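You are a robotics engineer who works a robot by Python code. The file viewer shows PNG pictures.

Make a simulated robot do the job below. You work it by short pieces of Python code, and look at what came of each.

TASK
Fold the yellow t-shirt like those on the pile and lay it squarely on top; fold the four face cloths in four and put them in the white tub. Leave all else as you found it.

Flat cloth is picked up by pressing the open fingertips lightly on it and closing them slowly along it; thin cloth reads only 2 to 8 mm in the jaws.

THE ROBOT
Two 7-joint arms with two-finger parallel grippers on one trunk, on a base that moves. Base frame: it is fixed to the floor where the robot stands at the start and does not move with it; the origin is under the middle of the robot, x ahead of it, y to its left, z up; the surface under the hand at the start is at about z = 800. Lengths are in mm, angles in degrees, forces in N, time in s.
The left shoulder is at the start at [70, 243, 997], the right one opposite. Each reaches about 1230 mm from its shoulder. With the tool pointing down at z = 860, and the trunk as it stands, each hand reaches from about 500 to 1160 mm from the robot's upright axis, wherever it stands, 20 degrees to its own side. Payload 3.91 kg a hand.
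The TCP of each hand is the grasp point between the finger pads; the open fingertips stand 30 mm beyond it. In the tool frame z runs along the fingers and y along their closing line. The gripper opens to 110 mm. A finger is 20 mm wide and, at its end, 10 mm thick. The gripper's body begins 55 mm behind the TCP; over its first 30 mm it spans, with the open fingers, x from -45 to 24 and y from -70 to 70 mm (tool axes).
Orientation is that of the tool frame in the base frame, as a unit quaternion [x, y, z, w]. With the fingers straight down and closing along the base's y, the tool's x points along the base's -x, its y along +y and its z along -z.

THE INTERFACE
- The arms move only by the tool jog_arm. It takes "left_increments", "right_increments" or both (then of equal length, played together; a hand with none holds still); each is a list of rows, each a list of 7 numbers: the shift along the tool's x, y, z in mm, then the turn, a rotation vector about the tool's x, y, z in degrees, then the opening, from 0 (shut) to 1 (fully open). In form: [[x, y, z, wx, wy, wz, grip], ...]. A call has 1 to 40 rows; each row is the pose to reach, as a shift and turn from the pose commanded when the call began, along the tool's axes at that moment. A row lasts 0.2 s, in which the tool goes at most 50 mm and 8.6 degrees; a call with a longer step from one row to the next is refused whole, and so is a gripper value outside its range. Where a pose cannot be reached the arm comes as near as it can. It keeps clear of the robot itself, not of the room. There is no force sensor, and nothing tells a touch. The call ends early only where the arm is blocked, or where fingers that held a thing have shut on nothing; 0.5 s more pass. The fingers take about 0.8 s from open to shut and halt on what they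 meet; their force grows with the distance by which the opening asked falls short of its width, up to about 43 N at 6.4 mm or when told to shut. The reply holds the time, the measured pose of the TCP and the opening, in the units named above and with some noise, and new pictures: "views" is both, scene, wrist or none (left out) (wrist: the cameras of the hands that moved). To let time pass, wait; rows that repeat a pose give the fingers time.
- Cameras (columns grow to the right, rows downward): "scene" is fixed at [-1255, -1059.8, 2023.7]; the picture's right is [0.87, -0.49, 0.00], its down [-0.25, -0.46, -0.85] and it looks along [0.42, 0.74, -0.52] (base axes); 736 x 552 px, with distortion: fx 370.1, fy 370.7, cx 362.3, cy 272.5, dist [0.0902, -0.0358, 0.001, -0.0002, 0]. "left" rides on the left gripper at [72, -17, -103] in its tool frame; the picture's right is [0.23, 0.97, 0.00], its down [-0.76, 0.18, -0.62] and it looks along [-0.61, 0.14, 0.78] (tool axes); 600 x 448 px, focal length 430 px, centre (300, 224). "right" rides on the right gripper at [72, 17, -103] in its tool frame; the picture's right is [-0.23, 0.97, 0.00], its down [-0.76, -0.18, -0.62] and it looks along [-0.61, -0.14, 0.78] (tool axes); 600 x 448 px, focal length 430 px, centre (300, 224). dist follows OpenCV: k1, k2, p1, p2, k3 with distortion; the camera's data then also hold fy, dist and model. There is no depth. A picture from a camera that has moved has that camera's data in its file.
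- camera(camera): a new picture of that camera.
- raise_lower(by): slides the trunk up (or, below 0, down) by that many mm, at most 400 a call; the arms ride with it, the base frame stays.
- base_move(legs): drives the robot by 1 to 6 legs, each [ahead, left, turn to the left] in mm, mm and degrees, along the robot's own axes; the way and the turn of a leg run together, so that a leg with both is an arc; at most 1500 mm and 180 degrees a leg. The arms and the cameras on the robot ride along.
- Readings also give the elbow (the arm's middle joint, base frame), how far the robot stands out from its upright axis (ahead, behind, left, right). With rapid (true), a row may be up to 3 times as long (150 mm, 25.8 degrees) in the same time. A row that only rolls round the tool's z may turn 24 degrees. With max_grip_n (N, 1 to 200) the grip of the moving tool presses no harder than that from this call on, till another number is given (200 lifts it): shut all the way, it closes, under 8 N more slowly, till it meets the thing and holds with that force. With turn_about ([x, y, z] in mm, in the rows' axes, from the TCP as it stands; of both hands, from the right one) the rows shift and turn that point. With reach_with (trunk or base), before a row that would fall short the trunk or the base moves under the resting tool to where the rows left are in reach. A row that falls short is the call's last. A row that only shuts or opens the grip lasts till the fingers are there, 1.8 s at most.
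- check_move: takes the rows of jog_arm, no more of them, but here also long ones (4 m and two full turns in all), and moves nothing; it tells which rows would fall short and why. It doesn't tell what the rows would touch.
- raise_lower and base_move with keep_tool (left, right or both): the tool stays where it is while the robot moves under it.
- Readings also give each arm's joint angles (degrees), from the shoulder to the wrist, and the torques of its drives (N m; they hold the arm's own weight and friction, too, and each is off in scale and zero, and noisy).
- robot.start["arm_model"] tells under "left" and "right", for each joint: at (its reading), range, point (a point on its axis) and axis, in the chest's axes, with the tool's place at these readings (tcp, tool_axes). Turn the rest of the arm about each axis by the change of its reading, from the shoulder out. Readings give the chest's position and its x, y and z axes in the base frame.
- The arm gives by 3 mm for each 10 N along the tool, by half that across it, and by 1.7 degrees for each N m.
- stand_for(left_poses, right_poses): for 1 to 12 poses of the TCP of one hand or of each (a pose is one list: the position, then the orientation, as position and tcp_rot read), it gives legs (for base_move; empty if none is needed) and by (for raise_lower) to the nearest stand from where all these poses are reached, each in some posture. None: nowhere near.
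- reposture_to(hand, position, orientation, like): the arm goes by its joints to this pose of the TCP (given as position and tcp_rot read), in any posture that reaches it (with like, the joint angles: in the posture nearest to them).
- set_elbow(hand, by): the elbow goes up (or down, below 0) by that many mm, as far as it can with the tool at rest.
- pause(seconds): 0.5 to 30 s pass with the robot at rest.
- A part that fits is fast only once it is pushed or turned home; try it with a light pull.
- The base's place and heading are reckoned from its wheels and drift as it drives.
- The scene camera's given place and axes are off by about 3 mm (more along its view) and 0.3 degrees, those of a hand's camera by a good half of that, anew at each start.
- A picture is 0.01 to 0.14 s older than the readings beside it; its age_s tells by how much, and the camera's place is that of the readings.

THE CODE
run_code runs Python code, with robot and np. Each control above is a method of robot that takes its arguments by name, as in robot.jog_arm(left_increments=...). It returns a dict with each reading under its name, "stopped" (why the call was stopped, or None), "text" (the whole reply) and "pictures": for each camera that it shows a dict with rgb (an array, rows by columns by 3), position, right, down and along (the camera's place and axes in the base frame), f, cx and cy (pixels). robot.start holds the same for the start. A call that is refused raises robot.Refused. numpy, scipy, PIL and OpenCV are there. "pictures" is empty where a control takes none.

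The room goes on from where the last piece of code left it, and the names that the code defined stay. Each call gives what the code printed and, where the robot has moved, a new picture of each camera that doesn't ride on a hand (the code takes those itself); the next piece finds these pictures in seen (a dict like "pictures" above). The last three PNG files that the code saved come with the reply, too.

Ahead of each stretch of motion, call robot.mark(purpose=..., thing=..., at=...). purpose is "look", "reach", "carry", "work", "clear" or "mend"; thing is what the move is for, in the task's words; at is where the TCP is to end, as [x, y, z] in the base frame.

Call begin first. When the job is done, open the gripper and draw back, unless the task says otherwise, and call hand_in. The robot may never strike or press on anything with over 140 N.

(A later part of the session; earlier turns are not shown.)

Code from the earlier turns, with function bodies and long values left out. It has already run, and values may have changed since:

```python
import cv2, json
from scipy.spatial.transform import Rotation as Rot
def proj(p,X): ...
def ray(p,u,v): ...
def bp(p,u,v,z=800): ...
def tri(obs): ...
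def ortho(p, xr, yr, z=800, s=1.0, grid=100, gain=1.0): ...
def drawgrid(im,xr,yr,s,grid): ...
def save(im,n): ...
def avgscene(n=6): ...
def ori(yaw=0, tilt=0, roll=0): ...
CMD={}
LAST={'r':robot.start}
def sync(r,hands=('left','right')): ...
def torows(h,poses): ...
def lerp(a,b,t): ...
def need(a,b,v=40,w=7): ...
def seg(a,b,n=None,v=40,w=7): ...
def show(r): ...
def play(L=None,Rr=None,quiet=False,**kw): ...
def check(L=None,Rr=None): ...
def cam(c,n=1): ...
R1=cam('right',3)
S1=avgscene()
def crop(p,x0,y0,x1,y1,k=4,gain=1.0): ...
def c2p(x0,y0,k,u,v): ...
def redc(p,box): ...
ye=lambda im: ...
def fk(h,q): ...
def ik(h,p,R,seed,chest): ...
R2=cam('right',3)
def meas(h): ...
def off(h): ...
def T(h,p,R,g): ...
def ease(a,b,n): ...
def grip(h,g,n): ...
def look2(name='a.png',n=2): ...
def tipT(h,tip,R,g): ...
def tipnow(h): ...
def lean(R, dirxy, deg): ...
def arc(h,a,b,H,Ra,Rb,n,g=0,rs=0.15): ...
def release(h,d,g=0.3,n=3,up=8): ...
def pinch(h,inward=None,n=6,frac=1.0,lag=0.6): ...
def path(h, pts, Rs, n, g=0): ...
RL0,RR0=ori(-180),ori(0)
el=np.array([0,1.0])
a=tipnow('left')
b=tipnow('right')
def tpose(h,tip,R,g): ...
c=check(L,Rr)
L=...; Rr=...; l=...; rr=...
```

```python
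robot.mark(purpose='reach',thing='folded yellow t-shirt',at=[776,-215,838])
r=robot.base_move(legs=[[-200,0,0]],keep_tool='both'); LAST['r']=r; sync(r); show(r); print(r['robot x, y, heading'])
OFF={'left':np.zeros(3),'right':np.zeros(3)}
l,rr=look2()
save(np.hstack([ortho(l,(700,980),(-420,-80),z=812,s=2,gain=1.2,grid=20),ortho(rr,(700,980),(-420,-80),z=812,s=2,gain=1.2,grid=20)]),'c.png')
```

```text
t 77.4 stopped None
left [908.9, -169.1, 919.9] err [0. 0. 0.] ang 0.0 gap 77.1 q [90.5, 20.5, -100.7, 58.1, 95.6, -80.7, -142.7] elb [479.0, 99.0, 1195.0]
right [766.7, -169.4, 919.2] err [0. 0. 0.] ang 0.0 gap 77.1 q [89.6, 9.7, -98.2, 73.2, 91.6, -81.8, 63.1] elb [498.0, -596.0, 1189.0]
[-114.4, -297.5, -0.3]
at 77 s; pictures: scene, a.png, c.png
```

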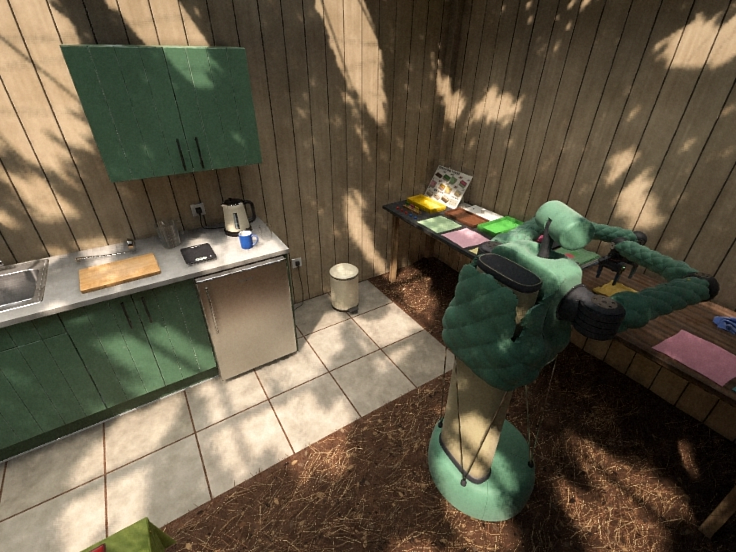

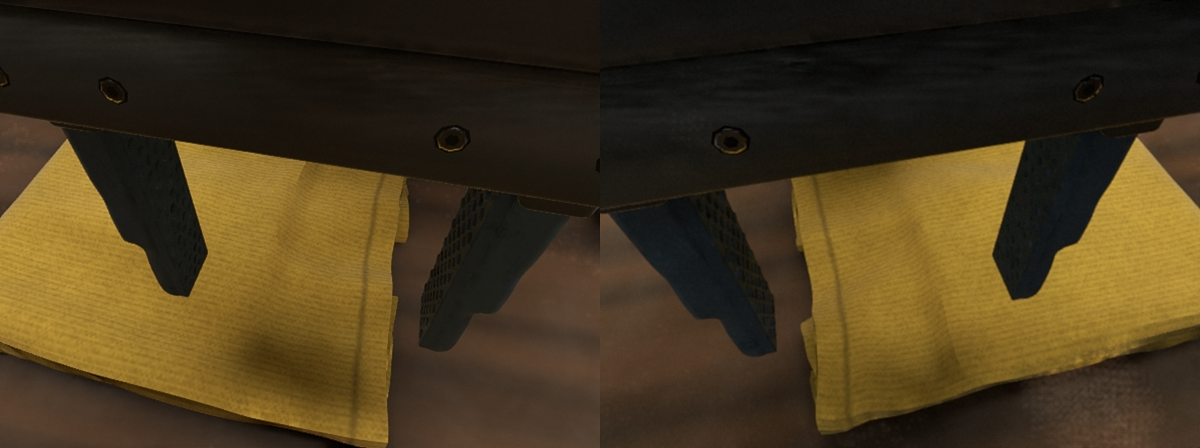

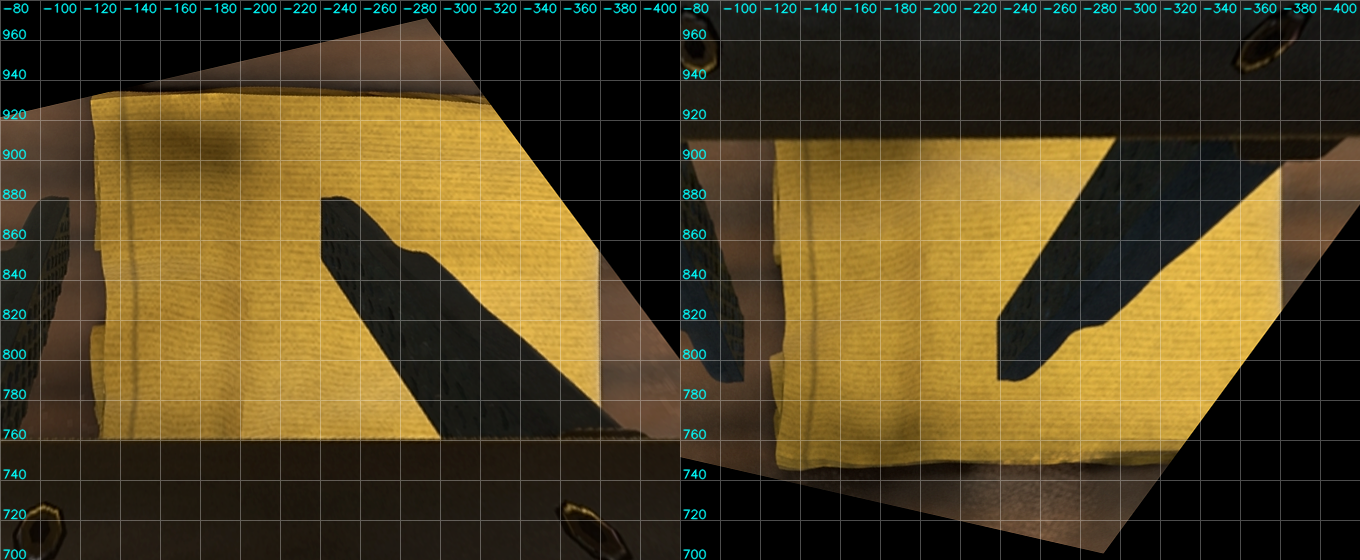

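```python
L=ease(CMD['left'],T('left',[911,-217,837.5],RL0,50/110),6); Rr=ease(CMD['right'],T('right',[770,-217,837.5],RR0,50/110),6)
c=check(L,Rr)
r=play(L,Rr); l,rr=look2(); print(r['left_joint torques'],r['right_joint torques'])
```

```text
every row is in reach
t 79.0 stopped None
left [910.4, -216.5, 839.9] err [-0.6  0.5  2.4] ang 0.3 gap 50.2 q [85.7, 15.2, -101.5, 52.9, 93.7, -76.8, -142.2] elb [489.0, 51.0, 1149.0]
right [769.3, -216.7, 839.4] err [-0.7  0.3  1.9] ang 0.0 gap 50.2 q [85.5, 13.2, -100.5, 74.2, 88.3, -77.3, 61.7] elb [492.0, -629.0, 1147.0]
[45.62, -0.13, 16.43, 0.02, 0.27, 0.26, -0.14] [60.45, -0.26, 17.72, -0.04, -0.05, 0.07, 0.0]
at 79 s; pictures: scene, a.png
```

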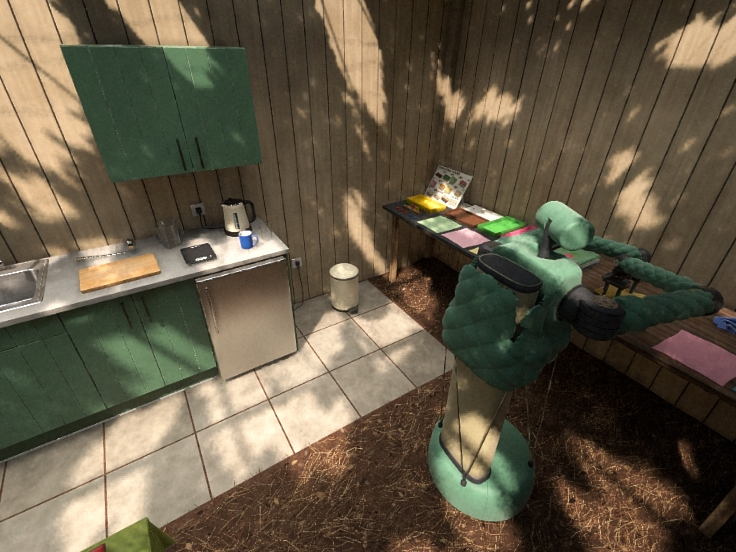

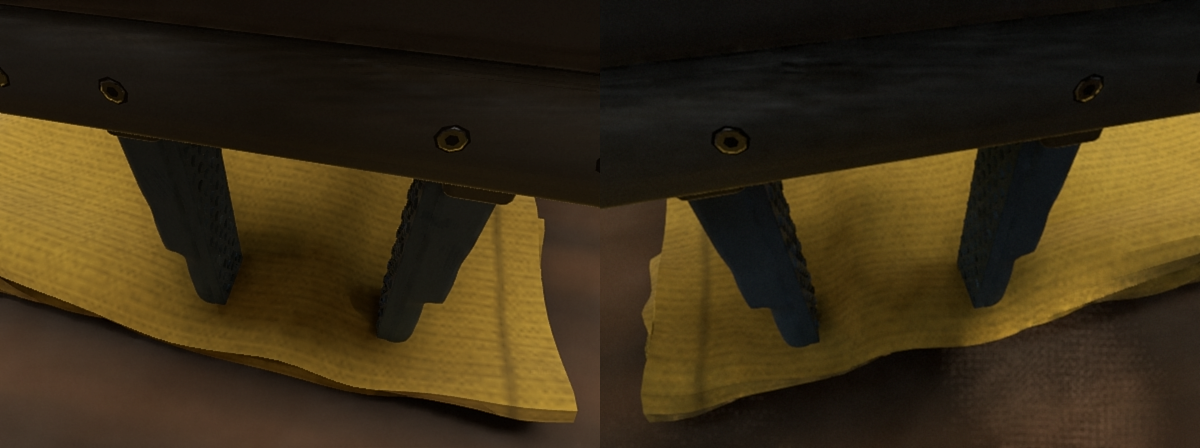

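```python
def ss(t,a,b): u=np.clip((t-a)/(b-a),0,1); return u*u*(3-2*u)
P0=np.array([840.5,-373]);P1=np.array([706,-340])
def slide(t):
    th=92.3*(0.5*ss(t,0,0.8)+0.5*np.clip(t/0.8,0,1)); P=P0+(P1-P0)*ss(t,0.25,1); Rz=Rot.from_euler('z',th,degrees=True)
    return [[np.r_[P,837.8]+Rz.apply([s*70.5,156,0]),Rz*R,50/110] for s,R in ((1,RL0),(-1,RR0))]
n=24; SL=[slide((i+1)/n) for i in range(n)]
L=[s[0] for s in SL];Rr=[s[1] for s in SL]
c=check(L,Rr)
robot.mark(purpose='carry',thing='folded yellow t-shirt, slide its collar end over the table edge',at=list(L[-1][0]))
if 'every row is in reach' in c:
    r=play(L[:9],Rr[:9]); l,rr=look2()
```

```text
every row is in reach
t 81.2 stopped None
left [776.6, -208.7, 839.7] err [-0.4 -0.7  1.9] ang 0.3 gap 50.2 q [88.2, 27.4, -104.6, 81.9, 89.8, -74.2, -82.7] elb [455.0, 161.0, 1173.0]
right [672.5, -303.5, 838.9] err [-0.6 -0.2  1.1] ang 0.5 gap 50.2 q [86.6, 26.2, -102.7, 95.3, 84.7, -75.4, 27.6] elb [460.0, -747.0, 1160.0]
at 81 s; pictures: scene, a.png
```

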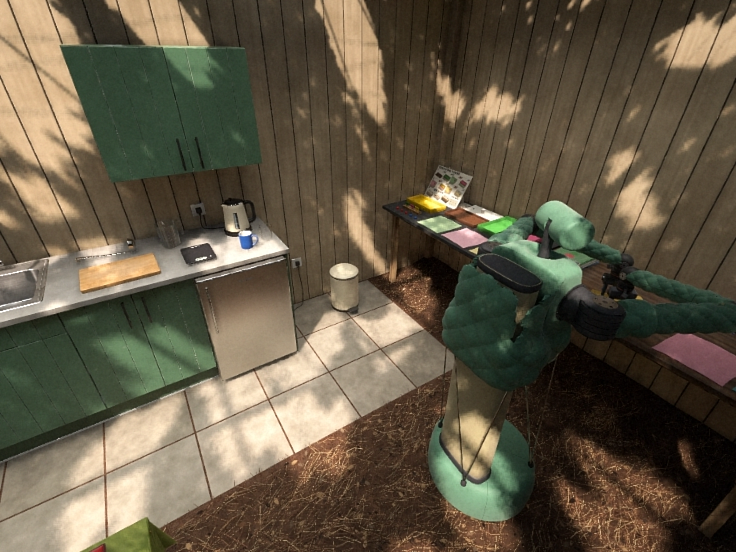

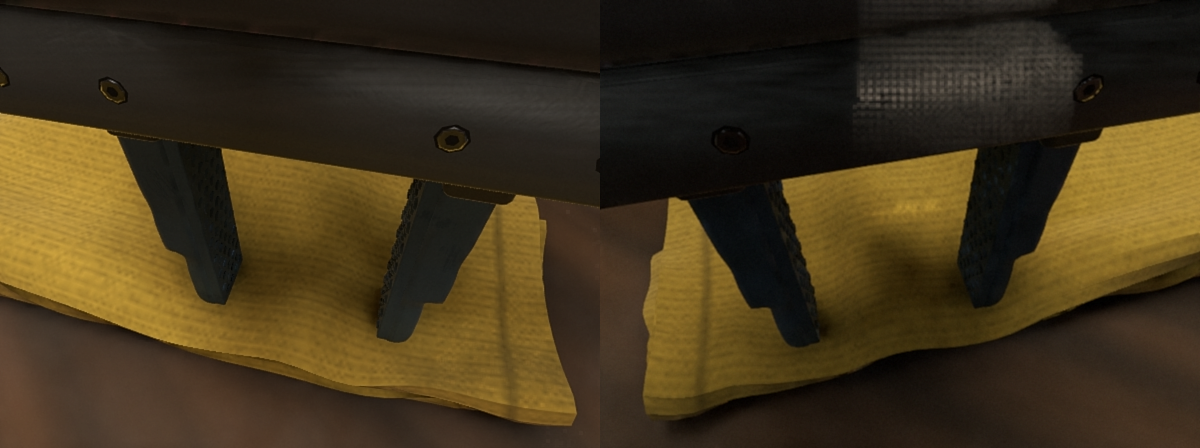

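```python
for i in range(9,n):
    k=min(1,(i-8)/6); L[i][0][2]-=0.7*k; Rr[i][0][2]-=1.2*k
r=play(L[9:20],Rr[9:20]); l,rr=look2()
save(np.hstack([ortho(l,(440,680),(-360,-200),z=800,s=3,gain=1.2,grid=20),ortho(rr,(440,680),(-480,-320),z=800,s=3,gain=1.2,grid=20)]),'c.png')
```

```text
t 83.9 stopped None
left [564.5, -281.5, 839.4] err [ 0.2 -1.5  2.3] ang 0.2 gap 50.2 q [88.3, 30.5, -106.5, 110.3, 81.7, -74.0, -6.5] elb [443.0, 187.0, 1176.0]
right [569.7, -422.4, 838.1] err [-0.2 -1.5  1.5] ang 0.5 gap 50.2 q [88.9, 41.2, -107.6, 113.5, 81.1, -73.0, -18.3] elb [389.0, -871.0, 1182.0]
at 84 s; pictures: scene, a.png, c.png
```

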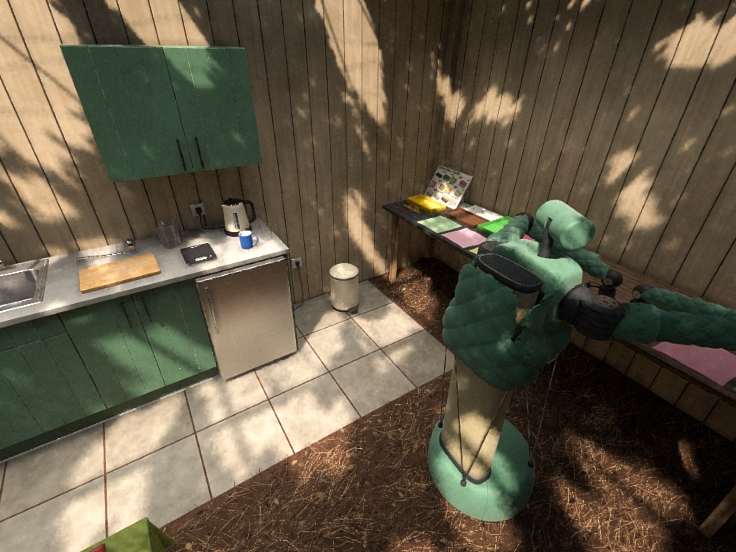

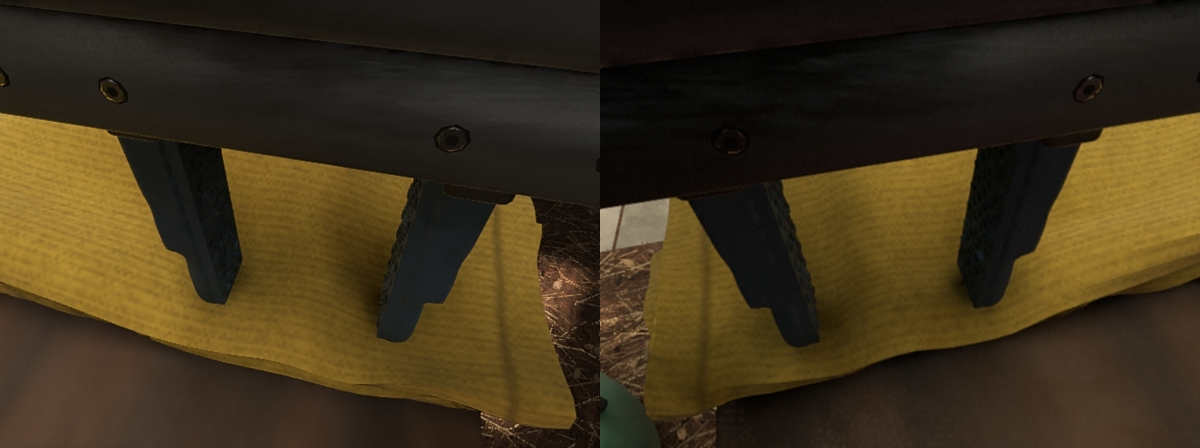

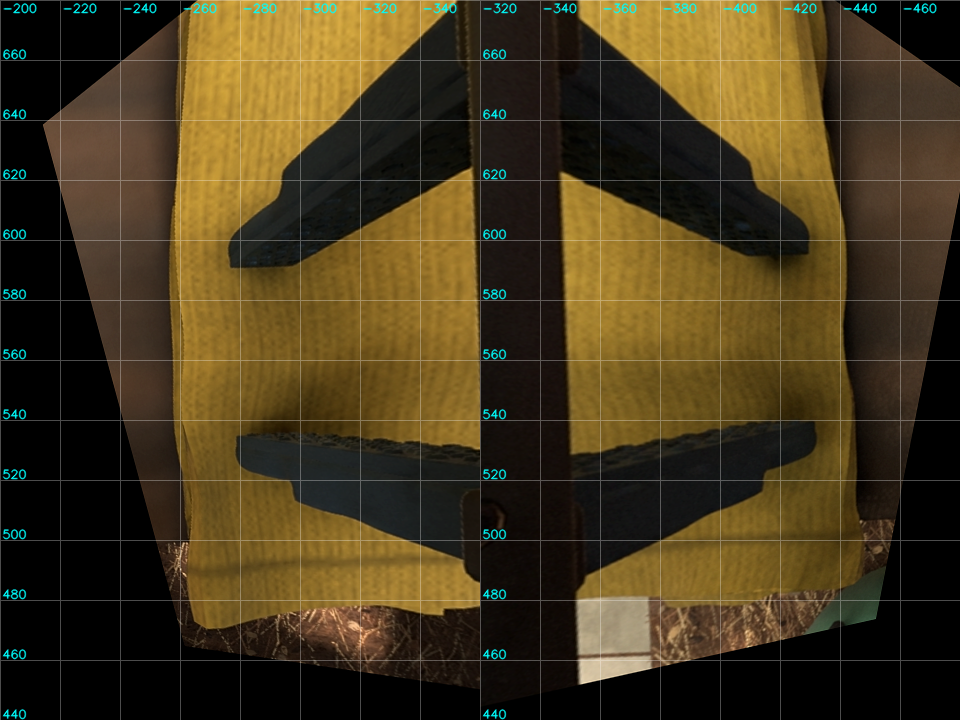

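```python
ex=np.array([0.999,0.040,0]); ey=np.array([-0.040,0.999,0])
def shift(h,d,n,g=None):
    p,R,g0=CMD[h]; return ease(CMD[h],[p+np.array(d,float),R,g0 if g is None else g],n)
r=play(shift('left',-22*ex,4),shift('right',-23*ex,4))
a=tipnow('left');b=tipnow('right')
RLs,RRs=ori(-87.7),ori(92.3)
OFF={'left':np.array([0.2,-1.5,0.5]),'right':np.array([-0.2,-1.5,0.3])}
def swing(h,a,R):
    offs=[(0,0),(-5,45),(-70,70),(-125,45),(-135,-8)]; ln=[0,0,35,68,88]
    P_=path(h,[a+ex*dx+[0,0,dz] for dx,dz in offs],[lean(R,-ex,x) for x in ln],17)
    for i,p in enumerate(P_): p[2]=50/110+(40/110)*np.clip((i-3)/8,0,1)
    return P_
L=swing('left',a,RLs);Rr=swing('right',b,RRs)
c=check(L,Rr)
robot.mark(purpose='reach',thing='folded yellow t-shirt, overhanging collar end',at=[468,-290,800])
if 'every row is in reach' in c:
    r=play(L,Rr); l,rr=look2(); print(tipnow('left'),tipnow('right'))
```

```text
t 89.0 stopped None
left [542.1, -282.7, 839.3] err [-0.2 -1.8  2.2] ang 0.3 gap 50.2 q [88.1, 30.9, -106.5, 113.0, 80.7, -74.3, -4.1] elb [441.0, 191.0, 1174.0]
right [545.8, -423.1, 838.2] err [-1.2 -1.3  1.6] ang 0.5 gap 50.2 q [88.6, 42.2, -107.7, 116.6, 79.9, -73.4, -16.1] elb [383.0, -878.0, 1180.0]
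right hand would fall short: row 10, 11, 12, 13, 14, 15, 16 (row 10: joint 4 at its end (1 is at the shoulder); short by 3.0 mm and 1.0 degrees; another posture of the arm reaches the last pose; with reach_with the robot looks for a place from which the rows are in reach)
at 89 s; pictures: scene
```

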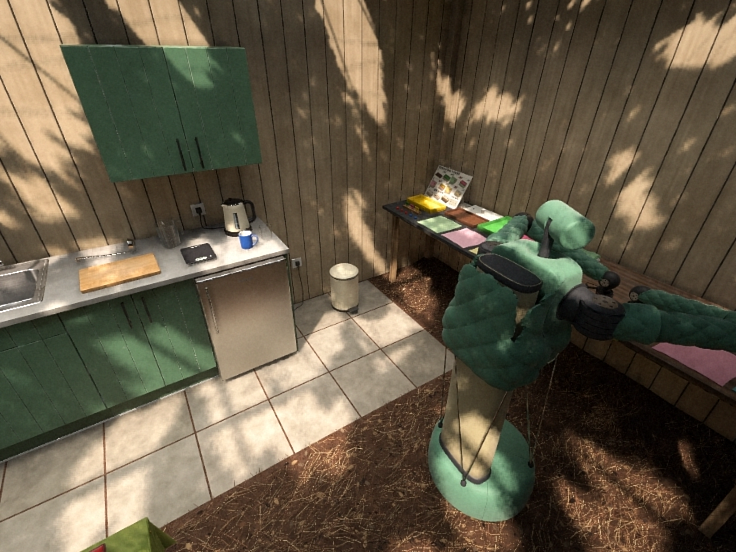

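```python
def swing(h,a,R):
    offs=[(0,0),(-3,32),(-50,48),(-92,25),(-104,-8)]; ln=[0,3,35,68,86]
    P_=path(h,[a+ex*dx+[0,0,dz] for dx,dz in offs],[lean(R,-ex,x) for x in ln],18)
    for i,p in enumerate(P_): p[2]=50/110+(30/110)*np.clip((i-8)/8,0,1)
    return P_
L=swing('left',a,RLs);Rr=swing('right',b,RRs)
def steps(h,P_):
    Q=[CMD[h]]+P_; return max(np.linalg.norm(Q[i+1][0]-Q[i][0]) for i in range(len(P_))),max(np.degrees((Q[i+1][1].inv()*Q[i][1]).magnitude()) for i in range(len(P_)))
print(steps('left',L))
c=check(L,Rr)
```

```text
(np.float64(13.800617503629095), np.float64(6.309417632314653))
every row is in reach
at 93 s; pictures: scene
```

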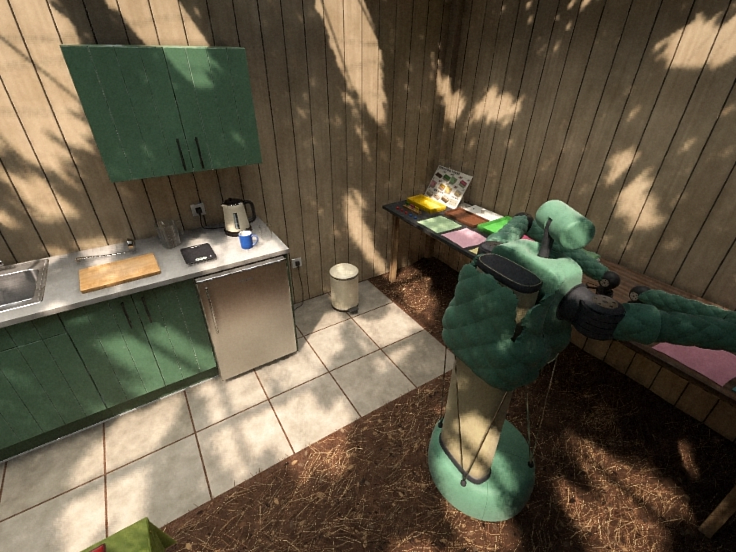

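```python
r=play(L,Rr); l,rr=look2(); print(tipnow('left'),tipnow('right'))
def orthoY(p,xr,zr,y,s=4,grid=20,gain=1.3):
    xs=xr[0]+np.arange(int((xr[1]-xr[0])*s))/s; zs=zr[1]-np.arange(int((zr[1]-zr[0])*s))/s
    X,Z=np.meshgrid(xs,zs); uv=proj(p,np.stack([X,np.full_like(X,y),Z],-1)).astype(np.float32)
    im=np.clip(cv2.remap(p['rgb'],uv[...,0],uv[...,1],cv2.INTER_CUBIC)*gain,0,255).astype(np.uint8); ov=im.copy()
    for x in range(xr[0],xr[1],grid): c=int((x-xr[0])*s); cv2.line(ov,(c,0),(c,im.shape[0]),(255,255,255),1); cv2.putText(ov,str(x),(c+2,12),0,0.4,(0,255,255),1); cv2.putText(im,str(x),(c+2,12),0,0.4,(0,255,255),1)
    for z in range(zr[0],zr[1],grid): c=int((zr[1]-z)*s); cv2.line(ov,(0,c),(im.shape[1],c),(255,255,255),1); cv2.putText(ov,str(z),(2,c-2),0,0.4,(0,255,255),1); cv2.putText(im,str(z),(2,c-2),0,0.4,(0,255,255),1)
    return cv2.addWeighted(ov,0.3,im,0.7,0)
save(np.hstack([orthoY(l,(400,580),(720,880),-265),orthoY(rr,(400,580),(720,880),-447)]),'b.png')
```

```text
t 97.7 stopped None
left [407.8, -286.1, 802.2] err [-0.3  0.6 -0.7] ang 0.3 gap 80.0 q [62.4, 26.4, -119.4, 129.3, -36.7, -115.6, 15.3] elb [393.0, 155.0, 951.0]
right [411.9, -426.2, 800.9] err [-0.3  0.5 -1.1] ang 0.3 gap 80.2 q [58.5, 45.2, -117.0, 134.6, -46.3, -98.9, 15.4] elb [295.0, -902.0, 972.0]
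[ 437.71217102 -284.98805928  800.19360699] [ 441.81115398 -425.12256189  798.85990323]
at 98 s; pictures: scene, a.png, b.png
```

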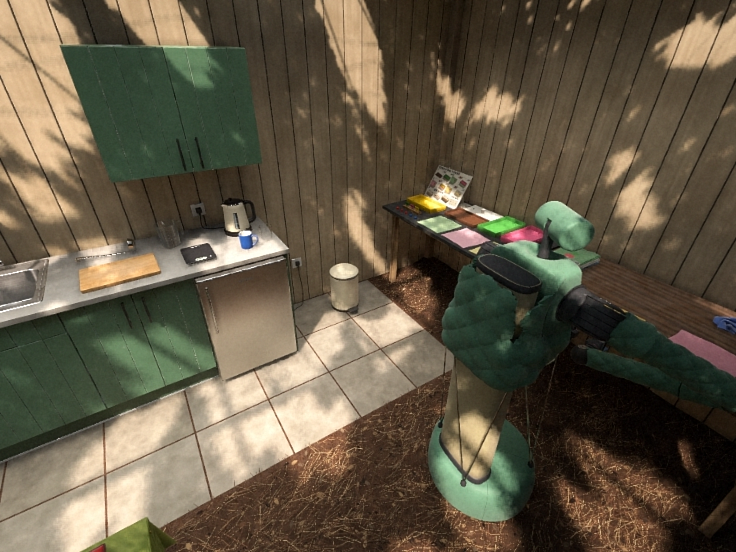

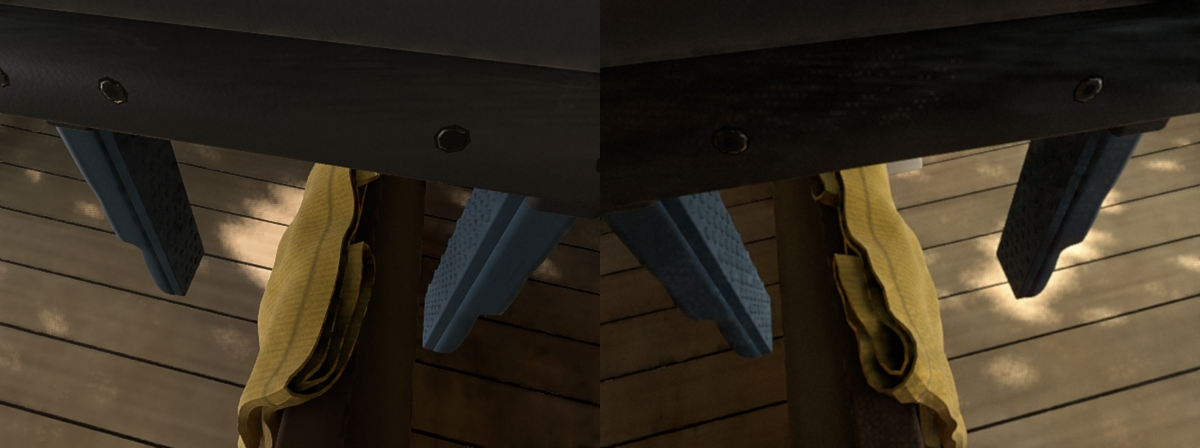

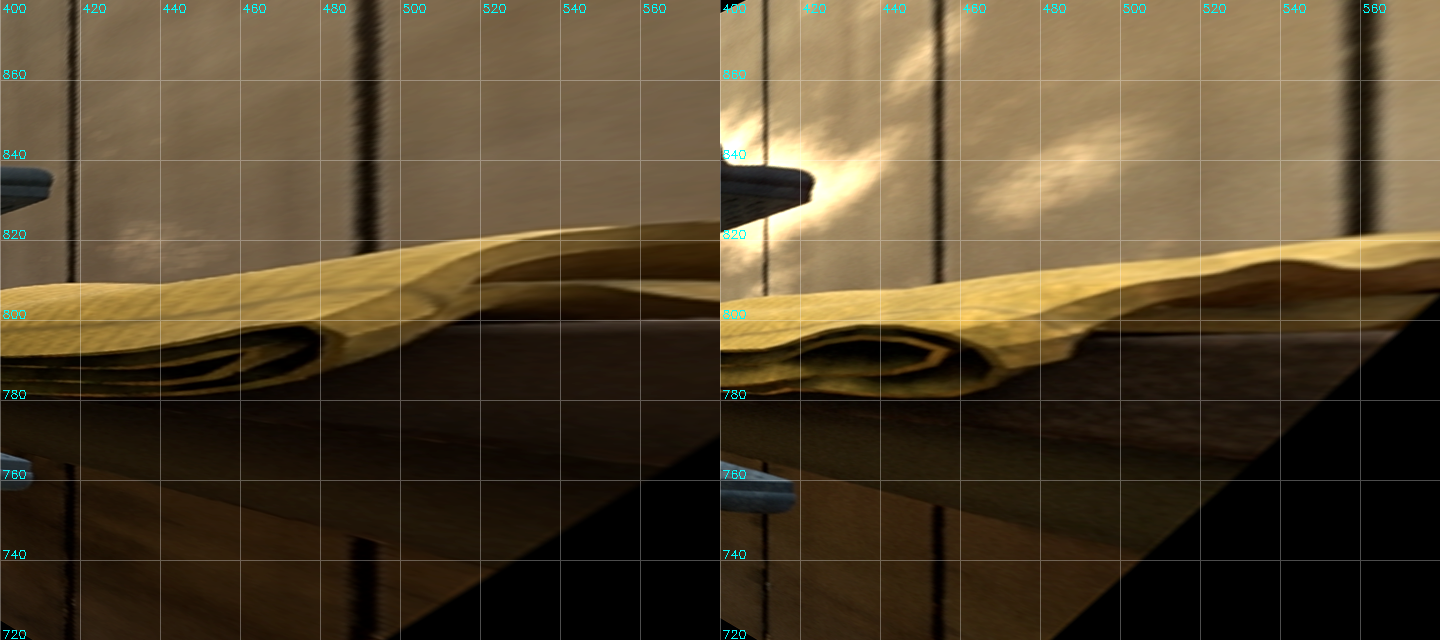

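```python
OFF={'left':off('left'),'right':off('right')}
RLh=Rot.from_euler('z',-4,degrees=True)*CMD['left'][1]; RRh=Rot.from_euler('z',4,degrees=True)*CMD['right'][1]
L=ease(CMD['left'],tipT('left',[495,-290,801],RLh,80/110),5); Rr=ease(CMD['right'],tipT('right',[500.5,-419,801],RRh,80/110),5)
L2_=seg(L[-1],tipT('left',[496,-290,806],RLh,0),7); R2_=seg(Rr[-1],tipT('right',[501.5,-419,806],RRh,0),7)
c=check(L+L2_,Rr+R2_)
if 'every row is in reach' in c:
    r=play(L,Rr); l,rr=look2('b.png'); print(tipnow('left'),tipnow('right'))
```

```text
every row is in reach
t 99.7 stopped None
left [464.2, -289.4, 803.6] err [-1.2  0.3 -0.2] ang 0.4 gap 80.0 q [57.0, 31.6, -108.7, 126.2, -39.1, -101.0, 10.0] elb [354.0, 198.0, 927.0]
right [470.2, -422.1, 803.8] err [-0.9  0.7 -0.4] ang 0.5 gap 80.2 q [62.5, 46.1, -115.4, 130.8, -42.6, -89.7, 18.0] elb [306.0, -908.0, 999.0]
[ 494.11780855 -290.11552792  801.49934499] [ 499.96424444 -418.98393434  801.70718187]
at 100 s; pictures: scene, b.png
```

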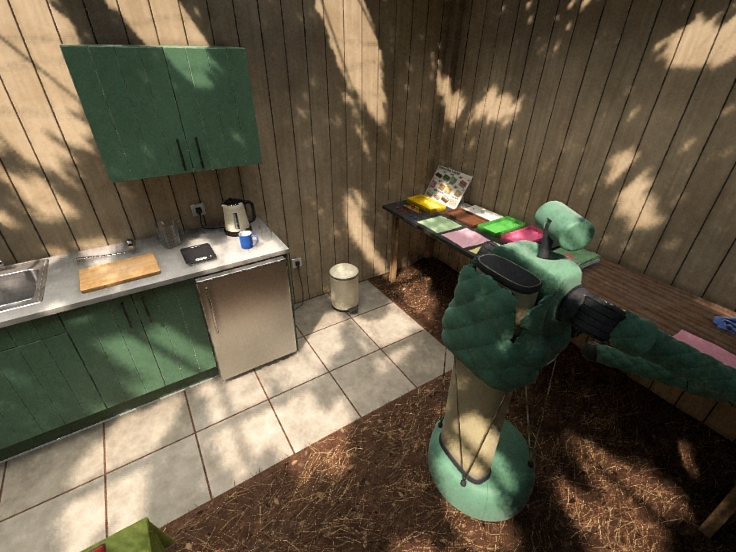

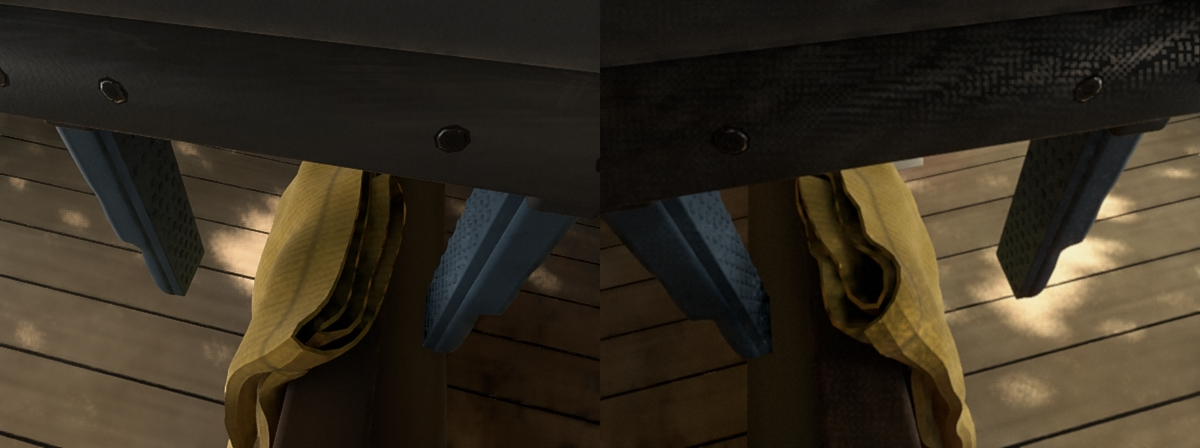

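```python
r=play(L2_+[L2_[-1]],R2_+[R2_[-1]]); l,rr=look2('b.png'); print(tipnow('left'),tipnow('right'))
```

```text
t 112.5 stopped None
left [465.8, -290.1, 808.7] err [-0.6 -0.4 -0.1] ang 0.2 gap 5.3 q [57.1, 31.9, -108.2, 126.6, -38.8, -100.4, 9.7] elb [354.0, 200.0, 928.0]
right [471.5, -422.9, 808.5] err [-0.6 -0.1 -0.7] ang 0.4 gap 5.9 q [62.7, 46.5, -114.9, 131.2, -41.9, -89.4, 17.5] elb [305.0, -910.0, 1002.0]
[ 495.70791528 -291.08676364  806.56859175] [ 501.25004229 -419.75638766  806.25218206]
at 113 s; pictures: scene, b.png
```

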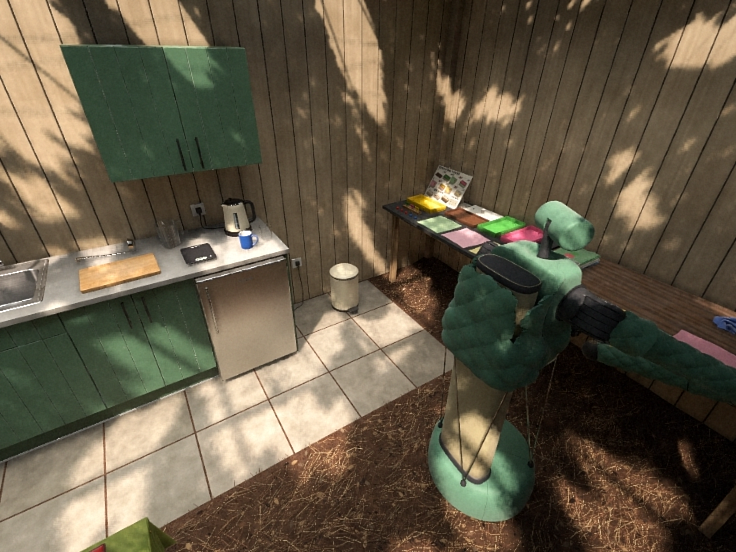

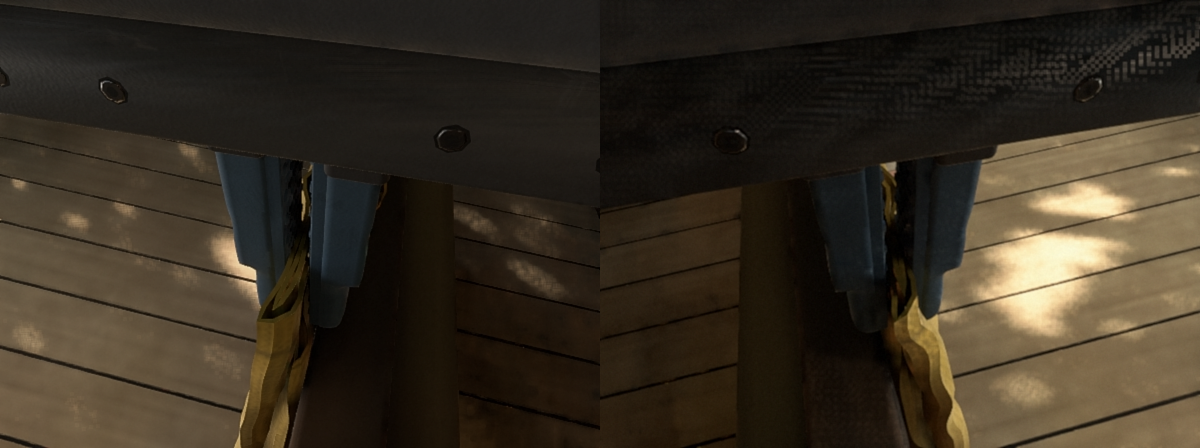

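```python
save(np.hstack([crop(l,220,20,400,200,4,1.8)[::-1,::-1],crop(rr,220,20,400,200,4,1.8)[::-1,::-1]]),'b.png')
# wall foot
w1=bp(R1,600-1-(1467-1200+0)*0,0,0) if 0 else None
for (u,v) in [(599-(862-600),447-237),(599-(897-600),447-167)]: print('wall R1',bp(R1,u,v,0).round())
for (u,v) in [(599-(812-600),447-360),(599-(915-600),447-162)]: print('wall R2',bp(R2,u,v,0).round())
for (u,v) in [c2p(500,220,6,310,665),c2p(500,220,6,890,1020)]: print('wall S',bp(S1,u,v,0).round())
a=tipnow('left');b=tipnow('right')
toe=lambda s,R: Rot.from_euler('z',s*4,degrees=True)*R
def hang(R,s,deg): 
    # lean along ex by deg, fingers toed in by 4 degrees
    return lean(lean(R,s*ey,4),ex,deg) if abs(deg)>1e-6 else lean(R,s*ey,4)
print(np.degrees((hang(RLs,1,-86).inv()*CMD['left'][1]).magnitude()))
offs=[(0,0),(18,70),(75,160),(150,230),(170,352)]; ln=[-86,-66,-35,-8,0]
L=path('left',[a+ex*dx+[0,0,dz] for dx,dz in offs],[CMD['left'][1]]+[hang(RLs,1,x) for x in ln[1:]],19)
Rr=path('right',[b+ex*dx+[0,0,dz] for dx,dz in offs],[CMD['right'][1]]+[hang(RRs,-1,x) for x in ln[1:]],19)
print(steps('left',L)); c=check(L,Rr)
```

```text
wall R1 [ 1296. -1775.     0.]
wall R1 [ 1350. -2344.     0.]
wall R2 [ 1288. -1438.     0.]
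wall R2 [ 1364. -2721.     0.]
wall S [1270.  279.    0.]
wall S [1302. -422.    0.]
0.27913934745161423
(np.float64(26.059142645025492), np.float64(6.2032651150813525))
every row is in reach
at 113 s; pictures: scene, b.png
```

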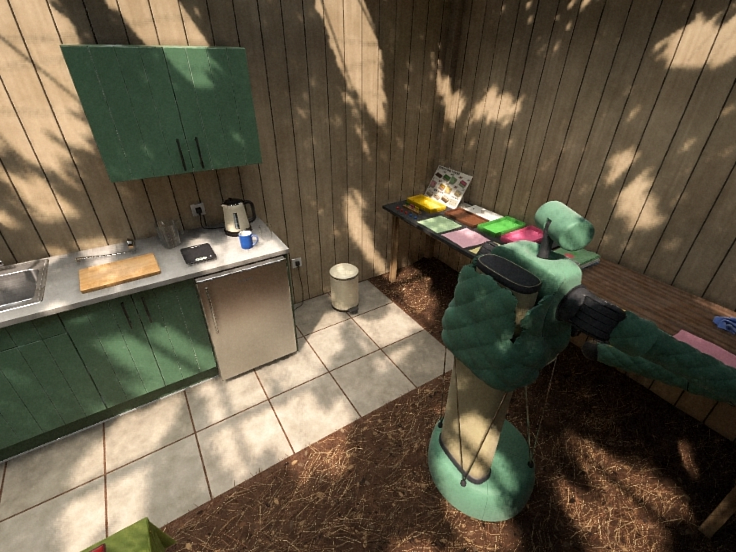

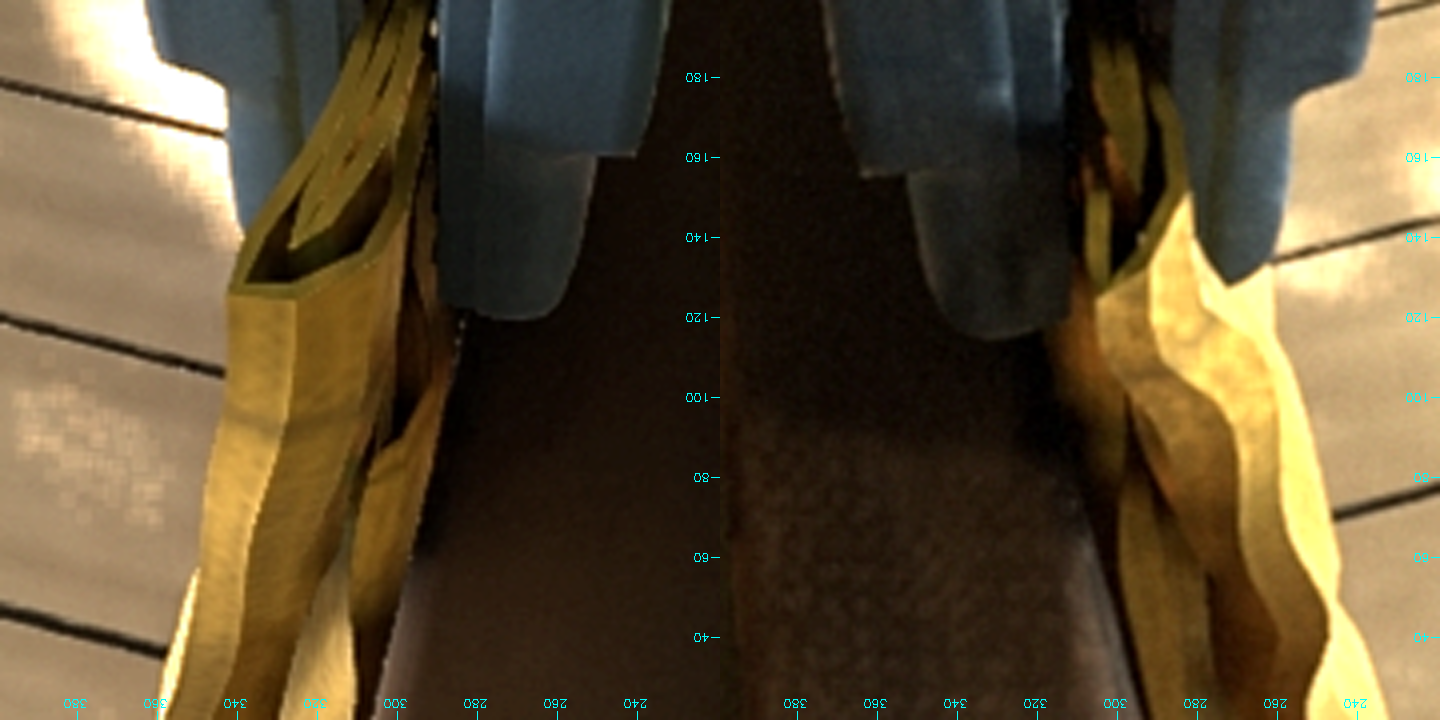

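```python
robot.mark(purpose='carry',thing='folded yellow t-shirt to the pile',at=[1078,210,900])
r=play(L[:7],Rr[:7]); l,rr=look2('b.png')
ok=min(r['left_finger_gap'],r['right_finger_gap'])>4.2
if ok:
    r=play(L[7:],Rr[7:]); l,rr=look2('a.png')
```

```text
t 115.1 stopped None
left [530.9, -288.4, 965.5] err [-1.1 -0.3 -0.2] ang 0.1 gap 5.1 q [67.9, 33.8, -79.6, 131.9, 29.9, -98.6, -2.0] elb [397.0, 214.0, 1027.0]
right [536.5, -421.6, 964.1] err [-1.2 -0.6 -1.7] ang 0.4 gap 5.7 q [86.2, 50.0, -98.6, 136.2, 35.6, -78.0, 0.8] elb [334.0, -932.0, 1167.0]
t 119.0 stopped None
left [662.8, -283.2, 1190.0] err [-3.  -0.4  0.8] ang 0.2 gap 5.1 q [94.9, 28.4, -75.9, 97.2, 97.0, -101.6, -17.4] elb [450.0, 170.0, 1249.0]
right [669.5, -415.9, 1189.8] err [-2.  -0.3  0.5] ang 0.1 gap 5.5 q [102.6, 38.3, -86.4, 99.4, 103.2, -95.8, -29.7] elb [396.0, -847.0, 1298.0]
at 119 s; pictures: scene, b.png, a.png
```

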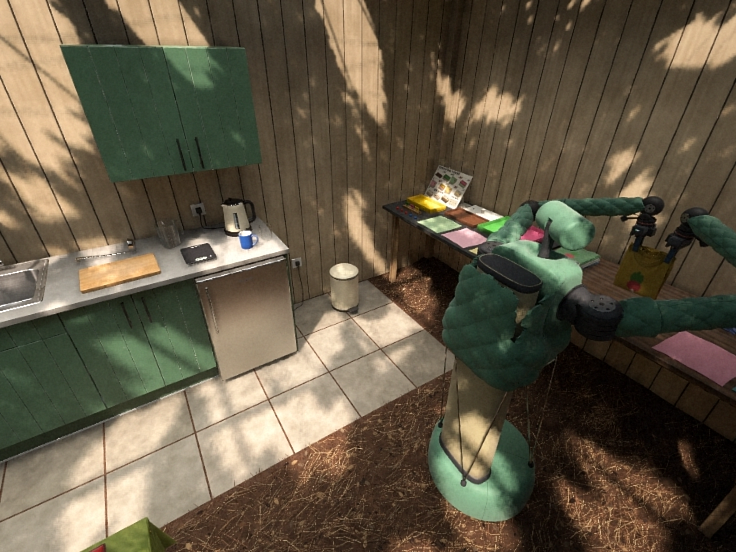

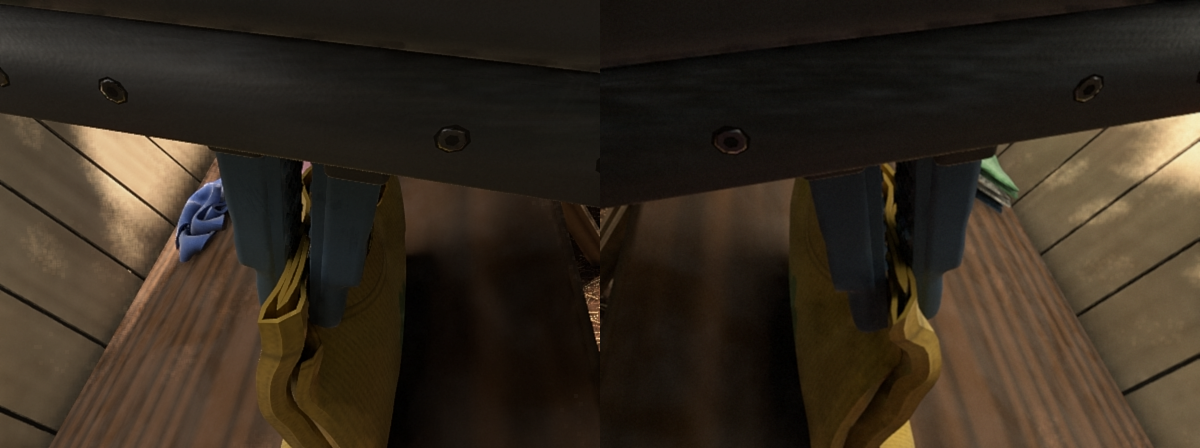

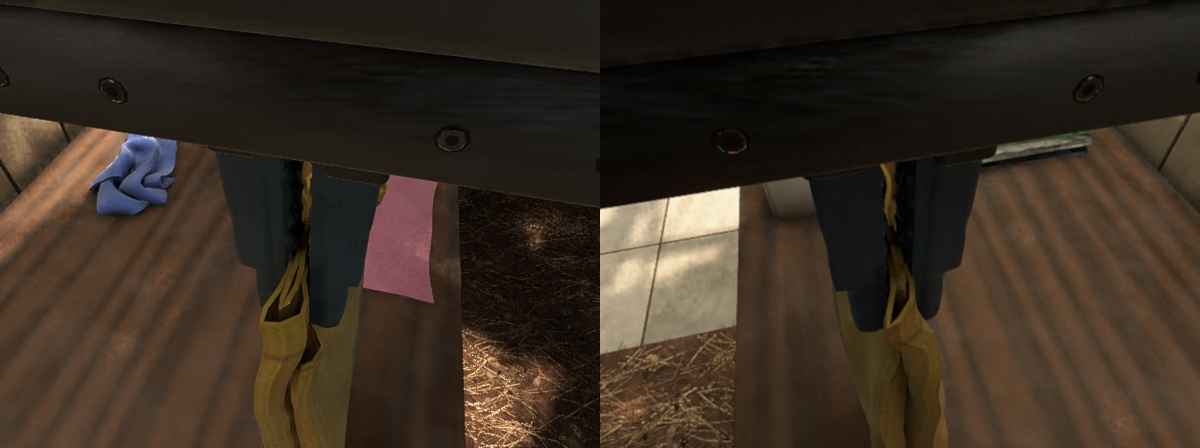

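```python
S3=avgscene(); save(crop(S3,580,180,736,320,6,1.8),'b.png')
def drive(dx,dy,dth=0,**kw):
    th=np.radians(LAST['r']['robot x, y, heading'][2]); c,s=np.cos(th),np.sin(th)
    r=robot.base_move(legs=[[float(c*dx+s*dy),float(-s*dx+c*dy),dth]],**kw); LAST['r']=r; sync(r); OFF['left']=np.zeros(3); OFF['right']=np.zeros(3)
    show(r); print(r['robot x, y, heading']); return r
r=drive(205,488)
l,rr=look2()
save(np.hstack([ortho(l,(740,1240),(-60,320),z=855,s=1.8,gain=1.3,grid=50),ortho(rr,(740,1240),(-60,320),z=855,s=1.8,gain=1.3,grid=50)]),'c.png')
```

```text
t 122.9 stopped None
left [854.6, 234.6, 1188.9] err [0. 0. 0.] ang 0.0 gap 5.1 q [94.8, 28.4, -75.9, 97.1, 97.0, -101.6, -17.5] elb [635.0, 684.0, 1249.0]
right [862.9, 101.4, 1188.9] err [0. 0. 0.] ang 0.0 gap 5.5 q [102.6, 38.3, -86.4, 99.4, 103.2, -95.8, -29.8] elb [593.0, -333.0, 1298.0]
[78.5, 208.4, 0.8]
at 123 s; pictures: scene, b.png, a.png, c.png
```

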